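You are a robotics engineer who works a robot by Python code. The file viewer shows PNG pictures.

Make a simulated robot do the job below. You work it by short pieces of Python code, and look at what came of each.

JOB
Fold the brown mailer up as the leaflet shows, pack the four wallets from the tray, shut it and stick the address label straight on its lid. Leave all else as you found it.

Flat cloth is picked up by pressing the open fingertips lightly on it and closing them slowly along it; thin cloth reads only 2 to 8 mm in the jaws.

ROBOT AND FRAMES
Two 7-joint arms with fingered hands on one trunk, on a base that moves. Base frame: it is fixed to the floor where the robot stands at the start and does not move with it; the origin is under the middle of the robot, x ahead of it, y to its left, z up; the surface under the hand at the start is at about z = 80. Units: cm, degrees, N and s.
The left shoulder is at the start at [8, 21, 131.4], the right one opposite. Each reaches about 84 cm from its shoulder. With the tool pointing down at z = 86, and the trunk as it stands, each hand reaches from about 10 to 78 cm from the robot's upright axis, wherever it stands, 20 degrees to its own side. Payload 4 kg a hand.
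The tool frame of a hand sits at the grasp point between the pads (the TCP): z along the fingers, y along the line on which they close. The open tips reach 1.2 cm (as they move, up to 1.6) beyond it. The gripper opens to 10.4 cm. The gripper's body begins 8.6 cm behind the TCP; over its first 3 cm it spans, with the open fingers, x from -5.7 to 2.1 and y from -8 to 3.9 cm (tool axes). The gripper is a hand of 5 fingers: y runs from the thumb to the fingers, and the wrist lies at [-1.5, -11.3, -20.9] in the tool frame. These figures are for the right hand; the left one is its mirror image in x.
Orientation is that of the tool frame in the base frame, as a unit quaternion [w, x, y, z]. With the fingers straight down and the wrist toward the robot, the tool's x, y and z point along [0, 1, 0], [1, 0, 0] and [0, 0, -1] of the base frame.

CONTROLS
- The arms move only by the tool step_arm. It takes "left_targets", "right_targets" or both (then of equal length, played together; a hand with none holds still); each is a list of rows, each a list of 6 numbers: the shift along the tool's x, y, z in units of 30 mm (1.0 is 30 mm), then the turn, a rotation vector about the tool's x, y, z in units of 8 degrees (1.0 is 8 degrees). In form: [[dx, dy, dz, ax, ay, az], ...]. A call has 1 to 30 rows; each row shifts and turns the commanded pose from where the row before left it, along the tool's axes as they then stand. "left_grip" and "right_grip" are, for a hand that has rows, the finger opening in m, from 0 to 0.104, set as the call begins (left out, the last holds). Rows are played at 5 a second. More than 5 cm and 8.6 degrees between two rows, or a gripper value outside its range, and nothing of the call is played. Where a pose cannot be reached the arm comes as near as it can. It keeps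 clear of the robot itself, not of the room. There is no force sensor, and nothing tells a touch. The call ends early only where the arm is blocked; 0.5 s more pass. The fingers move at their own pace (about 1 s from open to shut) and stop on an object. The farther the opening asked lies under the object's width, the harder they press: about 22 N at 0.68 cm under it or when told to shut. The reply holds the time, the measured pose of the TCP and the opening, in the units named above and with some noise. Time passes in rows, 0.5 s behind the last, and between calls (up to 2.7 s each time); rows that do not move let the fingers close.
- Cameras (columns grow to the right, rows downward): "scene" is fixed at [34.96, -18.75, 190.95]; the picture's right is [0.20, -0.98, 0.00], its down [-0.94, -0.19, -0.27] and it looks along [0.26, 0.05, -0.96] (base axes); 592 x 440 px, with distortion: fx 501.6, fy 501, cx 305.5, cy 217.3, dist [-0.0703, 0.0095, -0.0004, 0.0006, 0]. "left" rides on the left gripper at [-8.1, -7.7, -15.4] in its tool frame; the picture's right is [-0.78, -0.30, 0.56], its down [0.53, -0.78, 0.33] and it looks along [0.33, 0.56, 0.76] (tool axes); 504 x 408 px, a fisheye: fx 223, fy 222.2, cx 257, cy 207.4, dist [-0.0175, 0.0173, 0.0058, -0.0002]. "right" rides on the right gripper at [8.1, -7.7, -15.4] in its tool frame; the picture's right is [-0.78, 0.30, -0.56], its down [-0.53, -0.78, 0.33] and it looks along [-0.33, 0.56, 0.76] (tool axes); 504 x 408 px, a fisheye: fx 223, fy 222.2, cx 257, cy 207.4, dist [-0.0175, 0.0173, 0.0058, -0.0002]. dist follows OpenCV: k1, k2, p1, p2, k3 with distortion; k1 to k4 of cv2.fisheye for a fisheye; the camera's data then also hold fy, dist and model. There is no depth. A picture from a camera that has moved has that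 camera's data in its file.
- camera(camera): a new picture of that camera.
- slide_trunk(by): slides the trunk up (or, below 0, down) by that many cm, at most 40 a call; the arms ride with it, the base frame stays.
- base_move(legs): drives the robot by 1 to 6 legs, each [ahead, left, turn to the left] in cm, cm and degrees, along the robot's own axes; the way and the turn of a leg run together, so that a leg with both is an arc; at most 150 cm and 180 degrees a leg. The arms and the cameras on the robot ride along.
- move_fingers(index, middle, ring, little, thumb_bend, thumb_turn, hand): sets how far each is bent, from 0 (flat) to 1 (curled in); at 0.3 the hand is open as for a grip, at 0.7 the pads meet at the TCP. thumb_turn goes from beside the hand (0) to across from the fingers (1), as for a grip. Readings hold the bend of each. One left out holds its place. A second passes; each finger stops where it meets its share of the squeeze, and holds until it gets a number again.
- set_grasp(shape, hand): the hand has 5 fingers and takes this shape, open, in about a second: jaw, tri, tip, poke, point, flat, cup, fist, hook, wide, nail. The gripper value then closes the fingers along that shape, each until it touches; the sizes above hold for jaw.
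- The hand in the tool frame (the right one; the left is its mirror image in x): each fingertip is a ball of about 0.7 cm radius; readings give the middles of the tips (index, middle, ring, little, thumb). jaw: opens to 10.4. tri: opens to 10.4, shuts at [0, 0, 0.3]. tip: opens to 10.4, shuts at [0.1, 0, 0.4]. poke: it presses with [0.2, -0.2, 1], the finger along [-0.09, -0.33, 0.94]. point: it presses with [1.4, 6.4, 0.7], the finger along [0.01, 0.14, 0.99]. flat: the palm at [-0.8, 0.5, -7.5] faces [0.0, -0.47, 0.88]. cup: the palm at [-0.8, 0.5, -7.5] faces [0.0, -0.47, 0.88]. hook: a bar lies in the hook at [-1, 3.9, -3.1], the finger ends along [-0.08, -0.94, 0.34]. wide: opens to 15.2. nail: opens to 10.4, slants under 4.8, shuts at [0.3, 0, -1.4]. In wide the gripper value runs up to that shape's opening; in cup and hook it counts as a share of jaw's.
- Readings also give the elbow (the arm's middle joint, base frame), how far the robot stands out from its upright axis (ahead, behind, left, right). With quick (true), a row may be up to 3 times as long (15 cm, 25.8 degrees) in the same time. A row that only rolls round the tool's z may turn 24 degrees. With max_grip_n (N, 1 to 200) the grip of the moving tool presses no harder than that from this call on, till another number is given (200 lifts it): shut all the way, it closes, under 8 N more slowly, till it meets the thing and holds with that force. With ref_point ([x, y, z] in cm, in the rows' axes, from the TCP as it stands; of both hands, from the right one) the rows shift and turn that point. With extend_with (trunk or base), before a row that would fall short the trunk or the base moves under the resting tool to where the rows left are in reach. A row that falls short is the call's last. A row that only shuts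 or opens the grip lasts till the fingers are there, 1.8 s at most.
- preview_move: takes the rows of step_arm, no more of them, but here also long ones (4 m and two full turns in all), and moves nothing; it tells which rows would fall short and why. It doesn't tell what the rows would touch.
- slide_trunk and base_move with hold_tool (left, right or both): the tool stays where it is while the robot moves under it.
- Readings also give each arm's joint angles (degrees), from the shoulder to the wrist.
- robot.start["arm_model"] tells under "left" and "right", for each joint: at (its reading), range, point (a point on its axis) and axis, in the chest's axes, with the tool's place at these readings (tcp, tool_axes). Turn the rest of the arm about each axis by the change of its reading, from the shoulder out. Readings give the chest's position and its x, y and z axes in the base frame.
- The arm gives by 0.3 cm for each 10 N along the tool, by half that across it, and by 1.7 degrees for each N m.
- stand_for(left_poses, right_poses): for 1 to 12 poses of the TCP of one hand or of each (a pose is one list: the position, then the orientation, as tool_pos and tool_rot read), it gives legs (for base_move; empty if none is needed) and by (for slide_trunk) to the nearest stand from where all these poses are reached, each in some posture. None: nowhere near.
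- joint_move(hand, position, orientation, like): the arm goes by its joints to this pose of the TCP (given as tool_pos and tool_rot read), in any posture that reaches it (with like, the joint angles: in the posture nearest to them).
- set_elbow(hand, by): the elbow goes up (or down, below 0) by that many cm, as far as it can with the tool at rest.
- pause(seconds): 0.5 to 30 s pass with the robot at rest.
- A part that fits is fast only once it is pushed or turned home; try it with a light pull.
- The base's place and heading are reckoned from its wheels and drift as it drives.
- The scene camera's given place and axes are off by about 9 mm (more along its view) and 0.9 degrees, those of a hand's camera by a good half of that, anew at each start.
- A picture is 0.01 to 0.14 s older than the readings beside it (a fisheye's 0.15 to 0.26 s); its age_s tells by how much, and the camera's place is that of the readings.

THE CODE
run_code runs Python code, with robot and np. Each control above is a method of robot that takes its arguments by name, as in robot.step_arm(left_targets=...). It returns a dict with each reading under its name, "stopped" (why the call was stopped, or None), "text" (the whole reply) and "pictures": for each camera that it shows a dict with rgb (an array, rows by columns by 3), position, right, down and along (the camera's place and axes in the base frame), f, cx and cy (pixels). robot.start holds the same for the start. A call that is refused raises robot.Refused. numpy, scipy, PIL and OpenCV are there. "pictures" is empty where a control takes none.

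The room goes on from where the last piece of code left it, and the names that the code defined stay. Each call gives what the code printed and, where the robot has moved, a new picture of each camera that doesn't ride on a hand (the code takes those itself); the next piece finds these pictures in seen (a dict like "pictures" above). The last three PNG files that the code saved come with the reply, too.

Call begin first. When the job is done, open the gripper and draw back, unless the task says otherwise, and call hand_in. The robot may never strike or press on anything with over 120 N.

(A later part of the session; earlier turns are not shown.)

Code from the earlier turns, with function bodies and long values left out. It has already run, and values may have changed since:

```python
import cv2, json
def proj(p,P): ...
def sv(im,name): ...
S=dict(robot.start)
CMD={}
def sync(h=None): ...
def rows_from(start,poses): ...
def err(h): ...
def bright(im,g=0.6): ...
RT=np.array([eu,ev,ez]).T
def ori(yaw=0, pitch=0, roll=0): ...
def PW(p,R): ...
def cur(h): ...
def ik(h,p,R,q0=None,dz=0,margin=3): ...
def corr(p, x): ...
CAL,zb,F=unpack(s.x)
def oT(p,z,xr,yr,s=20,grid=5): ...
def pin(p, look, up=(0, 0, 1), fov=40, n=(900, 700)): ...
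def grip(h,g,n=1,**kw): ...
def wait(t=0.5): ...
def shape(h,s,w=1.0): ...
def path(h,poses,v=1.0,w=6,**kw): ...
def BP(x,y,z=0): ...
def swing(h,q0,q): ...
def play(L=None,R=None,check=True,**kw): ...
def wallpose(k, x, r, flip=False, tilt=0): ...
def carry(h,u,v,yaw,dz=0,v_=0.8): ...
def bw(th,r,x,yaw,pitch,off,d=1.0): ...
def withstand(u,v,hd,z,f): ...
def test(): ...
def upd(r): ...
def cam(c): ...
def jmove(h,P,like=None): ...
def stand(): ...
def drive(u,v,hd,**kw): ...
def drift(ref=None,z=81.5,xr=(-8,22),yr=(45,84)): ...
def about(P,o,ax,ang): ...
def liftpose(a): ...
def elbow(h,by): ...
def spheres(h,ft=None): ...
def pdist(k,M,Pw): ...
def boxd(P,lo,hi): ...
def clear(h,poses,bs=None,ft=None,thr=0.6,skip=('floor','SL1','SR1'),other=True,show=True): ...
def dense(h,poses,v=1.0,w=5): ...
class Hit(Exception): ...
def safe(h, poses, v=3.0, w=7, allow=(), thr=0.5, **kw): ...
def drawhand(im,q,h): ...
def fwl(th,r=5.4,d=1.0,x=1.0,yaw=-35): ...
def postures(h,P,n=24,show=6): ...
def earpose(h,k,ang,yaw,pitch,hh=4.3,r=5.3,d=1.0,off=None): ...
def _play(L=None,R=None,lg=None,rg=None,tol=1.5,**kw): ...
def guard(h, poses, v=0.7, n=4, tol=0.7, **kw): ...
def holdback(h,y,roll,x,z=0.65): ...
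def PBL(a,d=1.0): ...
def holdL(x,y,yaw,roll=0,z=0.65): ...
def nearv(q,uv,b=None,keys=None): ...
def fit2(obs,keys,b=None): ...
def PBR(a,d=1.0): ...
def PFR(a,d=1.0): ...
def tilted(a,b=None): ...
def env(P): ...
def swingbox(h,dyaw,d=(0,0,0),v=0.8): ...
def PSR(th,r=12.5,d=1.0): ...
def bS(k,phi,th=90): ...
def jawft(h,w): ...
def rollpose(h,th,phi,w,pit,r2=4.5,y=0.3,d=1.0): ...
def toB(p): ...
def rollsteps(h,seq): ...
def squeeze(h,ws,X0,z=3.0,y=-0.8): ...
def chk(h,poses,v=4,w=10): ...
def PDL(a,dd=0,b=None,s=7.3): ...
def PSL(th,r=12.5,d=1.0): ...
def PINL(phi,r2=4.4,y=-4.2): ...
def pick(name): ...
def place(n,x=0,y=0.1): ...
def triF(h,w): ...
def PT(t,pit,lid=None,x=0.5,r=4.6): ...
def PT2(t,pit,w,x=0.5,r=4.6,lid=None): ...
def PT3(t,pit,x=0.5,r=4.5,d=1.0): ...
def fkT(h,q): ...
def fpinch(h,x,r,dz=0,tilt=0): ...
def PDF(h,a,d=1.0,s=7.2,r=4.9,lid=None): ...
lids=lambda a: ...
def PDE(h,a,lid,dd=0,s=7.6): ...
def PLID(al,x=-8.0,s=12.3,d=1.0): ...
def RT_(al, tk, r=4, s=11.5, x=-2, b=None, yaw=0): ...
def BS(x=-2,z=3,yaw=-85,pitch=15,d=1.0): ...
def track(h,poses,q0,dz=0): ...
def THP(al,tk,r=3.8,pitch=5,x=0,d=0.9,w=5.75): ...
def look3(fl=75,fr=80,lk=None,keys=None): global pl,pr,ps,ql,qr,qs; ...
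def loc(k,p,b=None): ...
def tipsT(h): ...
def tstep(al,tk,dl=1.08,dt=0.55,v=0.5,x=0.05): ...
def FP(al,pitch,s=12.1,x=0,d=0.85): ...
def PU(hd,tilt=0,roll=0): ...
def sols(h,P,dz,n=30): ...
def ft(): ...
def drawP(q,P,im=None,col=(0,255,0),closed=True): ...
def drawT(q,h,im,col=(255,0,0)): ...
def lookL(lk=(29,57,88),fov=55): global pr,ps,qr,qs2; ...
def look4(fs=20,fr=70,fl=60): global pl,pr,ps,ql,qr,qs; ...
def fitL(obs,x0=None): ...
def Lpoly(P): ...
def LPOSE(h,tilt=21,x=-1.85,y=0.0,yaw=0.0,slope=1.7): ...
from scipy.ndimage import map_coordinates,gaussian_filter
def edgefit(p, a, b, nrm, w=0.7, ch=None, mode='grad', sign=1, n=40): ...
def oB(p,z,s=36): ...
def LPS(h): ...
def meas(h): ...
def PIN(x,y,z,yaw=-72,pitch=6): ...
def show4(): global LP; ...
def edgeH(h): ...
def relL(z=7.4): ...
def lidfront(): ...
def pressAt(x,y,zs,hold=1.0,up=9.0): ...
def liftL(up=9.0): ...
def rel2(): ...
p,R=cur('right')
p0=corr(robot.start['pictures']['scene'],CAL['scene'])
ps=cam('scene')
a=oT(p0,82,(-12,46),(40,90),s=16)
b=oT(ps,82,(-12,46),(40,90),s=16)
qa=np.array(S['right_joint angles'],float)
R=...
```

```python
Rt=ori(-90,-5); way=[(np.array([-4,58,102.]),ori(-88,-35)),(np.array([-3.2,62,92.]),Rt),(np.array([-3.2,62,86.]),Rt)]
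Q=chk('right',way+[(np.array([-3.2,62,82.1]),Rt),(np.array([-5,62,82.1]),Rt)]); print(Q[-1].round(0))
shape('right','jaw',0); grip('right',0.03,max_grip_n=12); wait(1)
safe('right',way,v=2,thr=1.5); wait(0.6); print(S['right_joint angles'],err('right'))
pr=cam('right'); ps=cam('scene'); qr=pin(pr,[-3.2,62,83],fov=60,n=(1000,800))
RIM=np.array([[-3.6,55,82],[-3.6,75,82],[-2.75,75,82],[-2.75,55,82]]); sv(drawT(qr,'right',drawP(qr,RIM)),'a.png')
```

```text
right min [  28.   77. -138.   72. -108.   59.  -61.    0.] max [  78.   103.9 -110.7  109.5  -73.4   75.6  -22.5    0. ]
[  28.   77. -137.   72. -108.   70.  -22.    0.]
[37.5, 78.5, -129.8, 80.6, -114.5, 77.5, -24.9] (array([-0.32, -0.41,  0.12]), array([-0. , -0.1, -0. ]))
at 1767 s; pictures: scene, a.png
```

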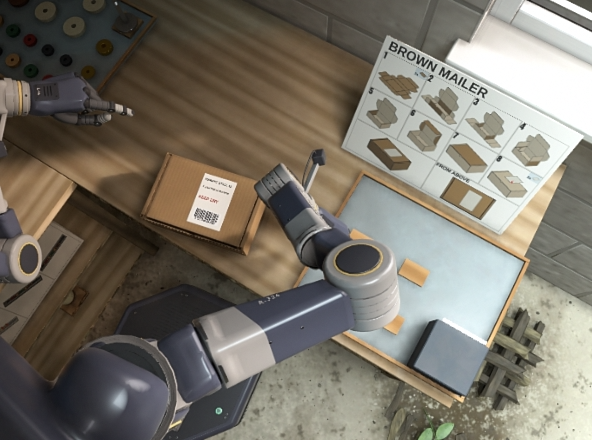

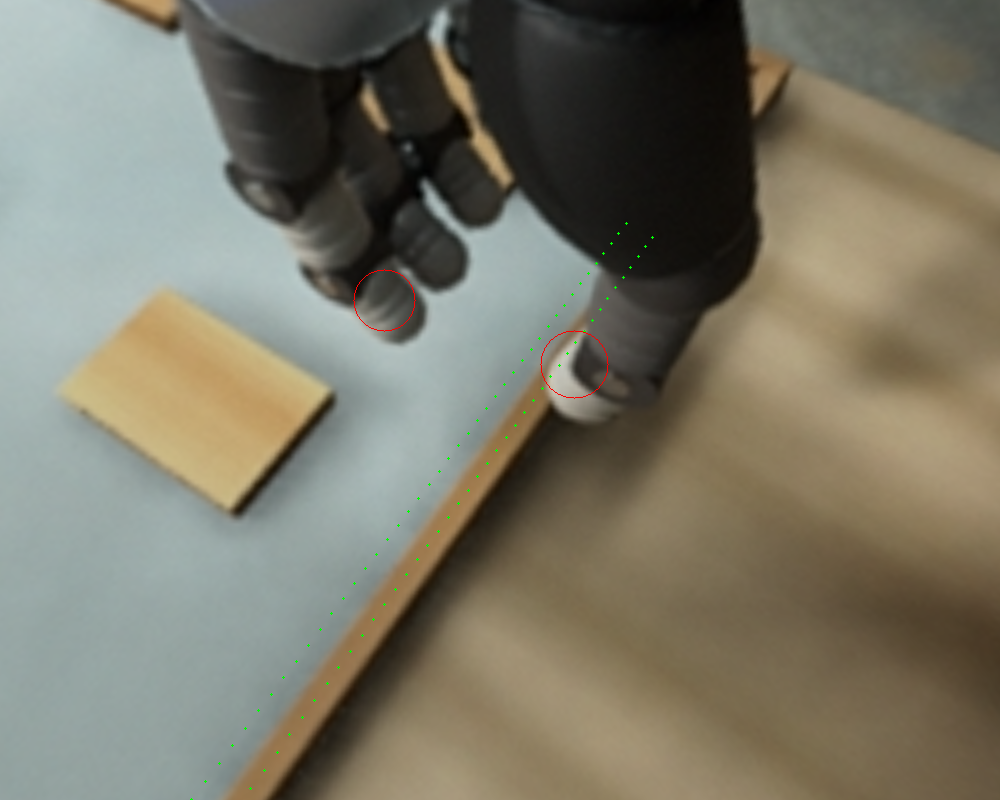

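```python
def trayoff(p=None):
    p=p or cam('scene'); out=[]
    for (xr,yr) in (((33,43),(66,84)),((14,30),(78,83))):
        A=oT(p0,82,xr,yr,s=20,grid=1000).astype(np.float32); out.append(A)
    def col(p,v0,v1):
        us=np.arange(33,43,0.02); vs=np.linspace(v0,v1,20); P=np.stack(np.broadcast_arrays(us[None],vs[:,None],82.),-1); uv=proj(p,P@RT.T); im=p['rgb'].astype(float); g=map_coordinates(im[...,0]-im[...,2],[uv[...,1],uv[...,0]],order=1).mean(0)
        return us[np.gradient(gaussian_filter(g,5)).argmax()]
    return [round(col(p,a,b)-col(p0,a,b),2) for a,b in ((63,67),(75,79))]
print(trayoff())
guard('right',[(np.array([-3.2,61,81.75]),Rt)],v=0.4,tol=0.85); print(err('right'),tipsT('right').round(2))
for u in (-4.6,-5.4,-6.0):
    ok=guard('right',[(np.array([u,61,81.75]),Rt)],v=0.15,tol=1.0); wait(0.5); print(u,trayoff(),err('right'),tipsT('right')[0].round(2))
    if not ok: break
```

```text
[np.float64(1.8), np.float64(1.68)]
(array([ 0.07, -0.19,  0.18]), array([-0.3, -0.2, -0. ])) [[-0.96 61.67 81.43]
 [-0.86 59.93 81.38]
 [-0.73 58.31 81.77]
 [-0.52 56.83 82.95]
 [-5.22 61.13 81.88]]
-4.6 [np.float64(1.78), np.float64(1.68)] (array([-0.  , -0.14,  0.2 ]), array([-0.4, -0.2, -0.1])) [-2.47 61.72 81.37]
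-5.4 [np.float64(1.76), np.float64(1.66)] (array([-0.08, -0.69,  0.18]), array([-0.8,  0.1, -0.1])) [-2.52 61.76 81.31]
-6.0 [np.float64(1.42), np.float64(1.28)] (array([-0.23, -0.91,  0.23]), array([-1. ,  0.3, -0.1])) [-2.86 61.68 81.37]
at 1779 s; pictures: scene
```

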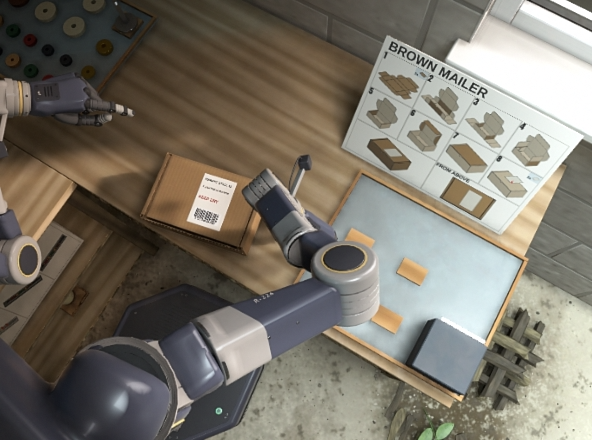

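```python
for u in (-6.7,-7.3):
    ok=guard('right',[(np.array([u,61,81.75]),Rt)],v=0.15,tol=1.35); wait(0.5); print(u,trayoff(),err('right'),tipsT('right')[0].round(2))
    if not ok: break
path('right',[(np.array([-5.3,61,81.85]),Rt)],v=0.3); path('right',[(np.array([-5.0,61,88]),Rt)],v=0.8); safe('right',[(np.array([0,62,100.]),ori(-80,-5))],v=2); wait(0.5); print(trayoff(),S['right_joint angles'])
```

```text
-6.7 [np.float64(0.68), np.float64(0.5)] (array([-0.19, -0.92,  0.27]), array([-0.9,  0.4, -0.2])) [-3.66 61.69 81.53]
-7.3 [np.float64(0.06), np.float64(-0.16)] (array([-0.25, -0.75,  0.2 ]), array([-0.9,  0.3, -0.2])) [-4.4  61.58 81.46]
[np.float64(0.1), np.float64(-0.12)] [51.0, 95.9, -117.6, 99.8, -110.9, 85.6, -39.3]
at 1789 s; pictures: scene
```

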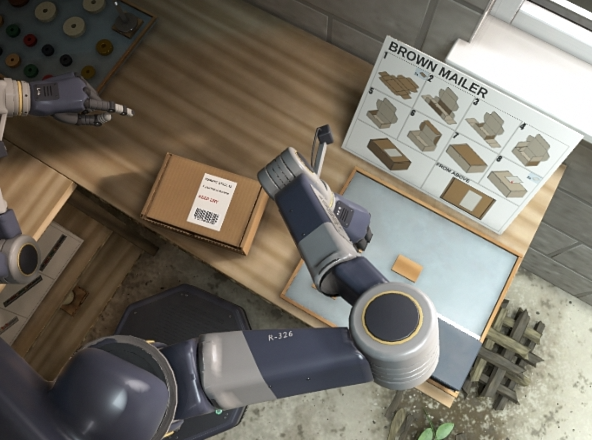

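```python
grip('right',0.104,max_grip_n=200); shape('left','jaw',0); grip('left',0.104); wait(1)
elbow('right',-12)
wait(10)
pl=cam('left'); ql=pin(pl,BP(0,0,5),fov=60,n=(1000,800)); sv(bright(ql['rgb'],0.85),'b.png')
ps=cam('scene'); sv(oB(ps,7.3),'c.png'); rel2()
sv(np.hstack([cv2.resize(robot.start['pictures']['scene']['rgb'],None,fx=1.6,fy=1.6,interpolation=cv2.INTER_CUBIC),cv2.resize(ps['rgb'],None,fx=1.6,fy=1.6,interpolation=cv2.INTER_CUBIC)]),'a.png')
```

```text
right [ 15.3  41.4 124.7] [57.9, 75.3, -99.7, 100.0, -130.9, 104.3, -50.6] (array([ 0.07, -0.09, -0.02]), array([-0.2, -0.1,  0.3]))
label right (-0.1, 0.46, 0.01) gap (0.05, -0.34, 0.01) rel x -0.15 top (0.07, 0.5, 0.02) back (-0.17, -0.21, 0.02) rel y 0.24
at 1806 s; pictures: scene, b.png, c.png, a.png
```

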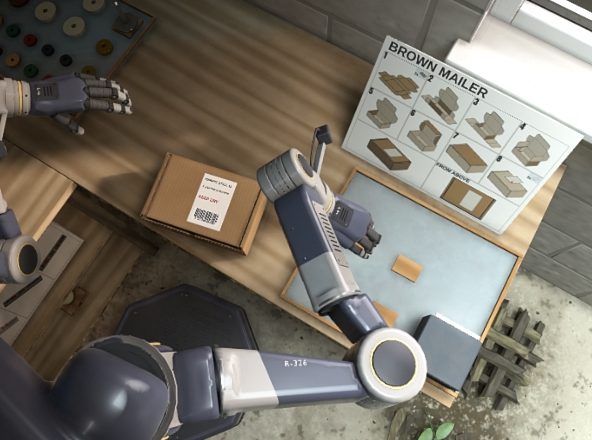

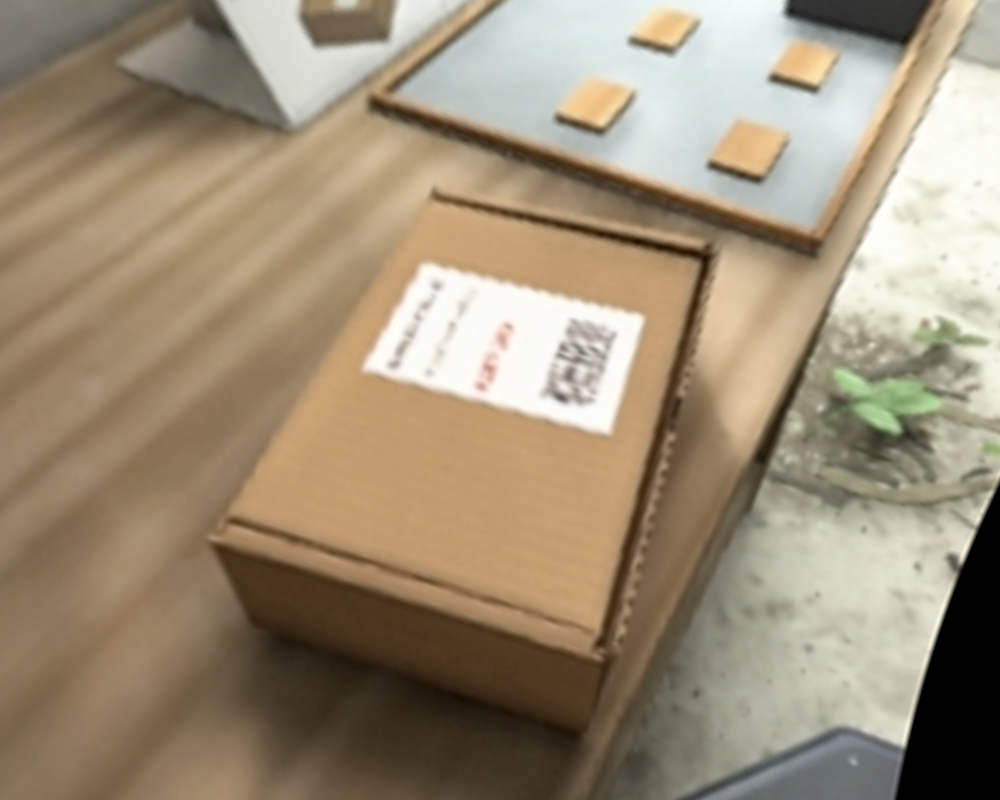

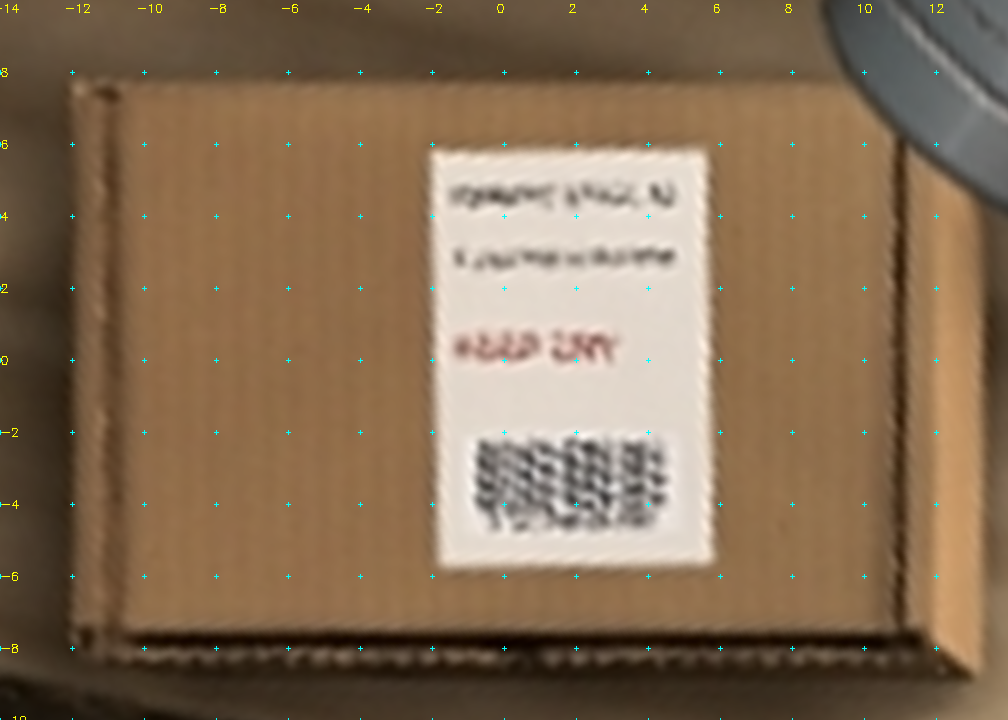

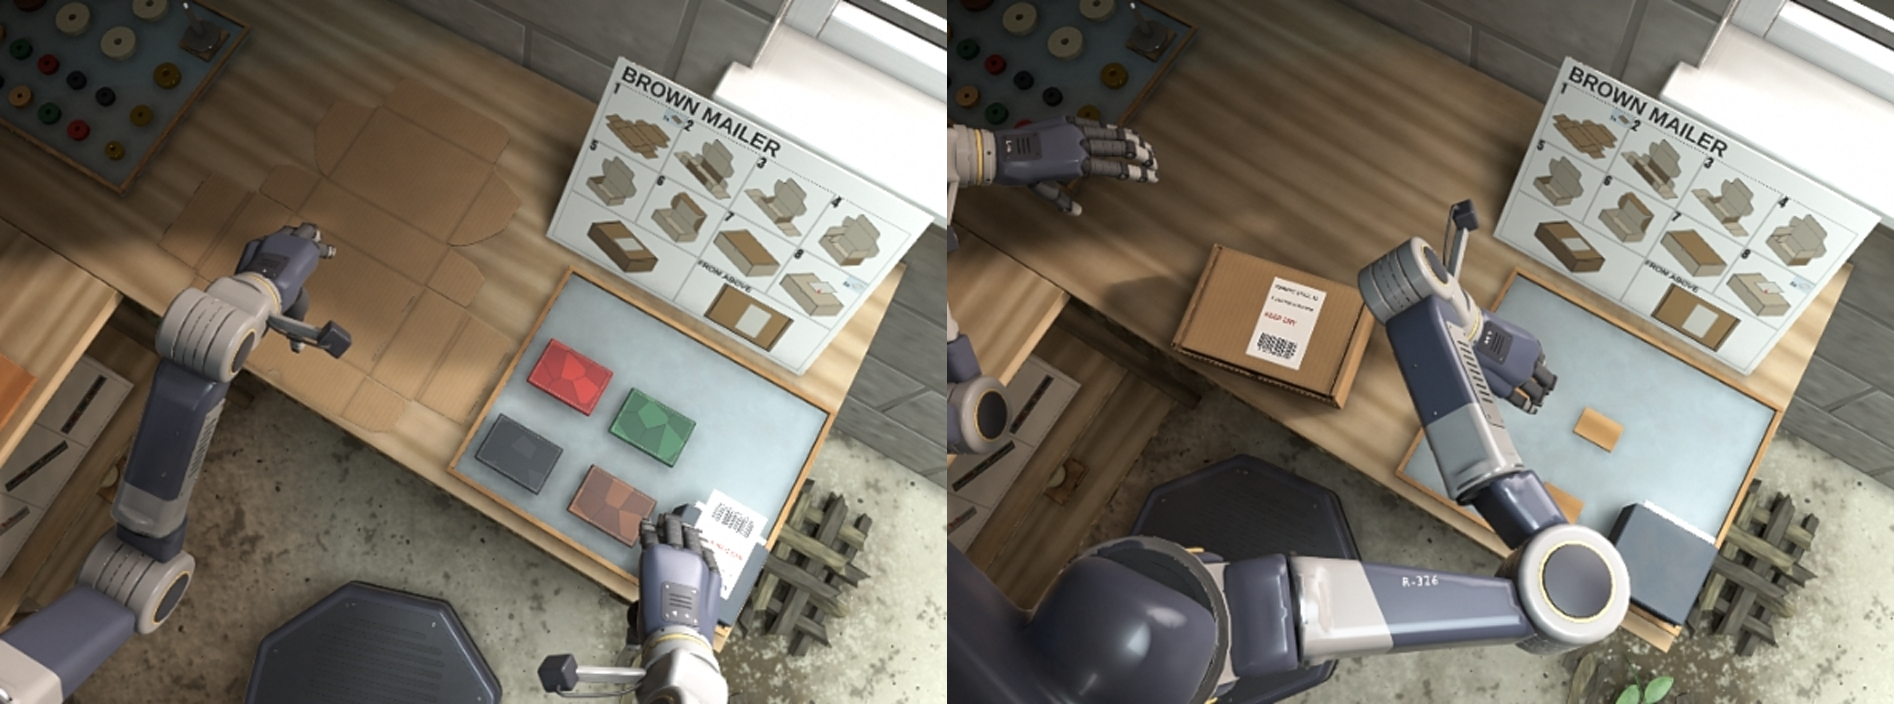

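```python
upd(robot.slide_trunk(by=12)); sync(); wait(8)
print(cur('left')[0].round(0),cur('right')[0].round(0),S['left_grip_width'],S['right_grip_width'])
pl=cam('left'); sv(bright(pin(pl,BP(0,0,5),fov=50,n=(1000,800))['rgb'],0.85),'a.png')
```

```text
[-50.  56. 117.] [  0.  62. 112.] 9.57 10.31
at 1818 s; pictures: scene, a.png
```

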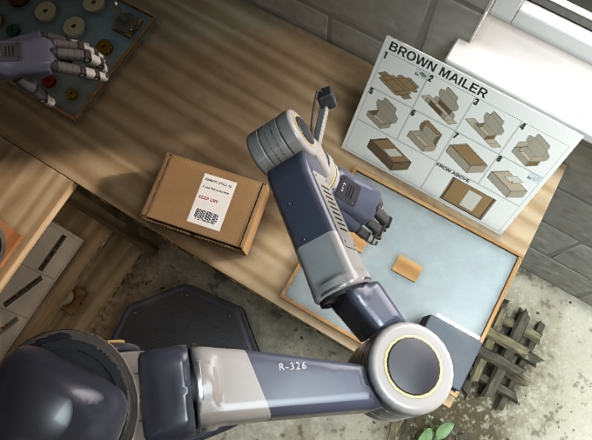

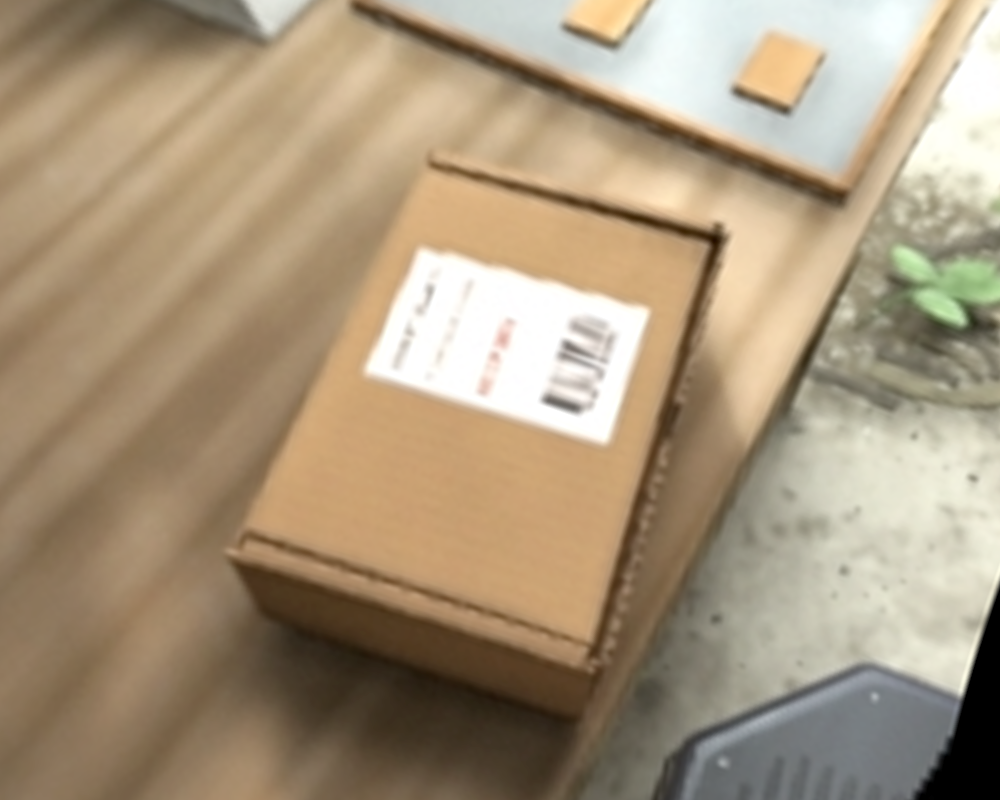

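Request:
hand_in()

```text
Handed in.
```

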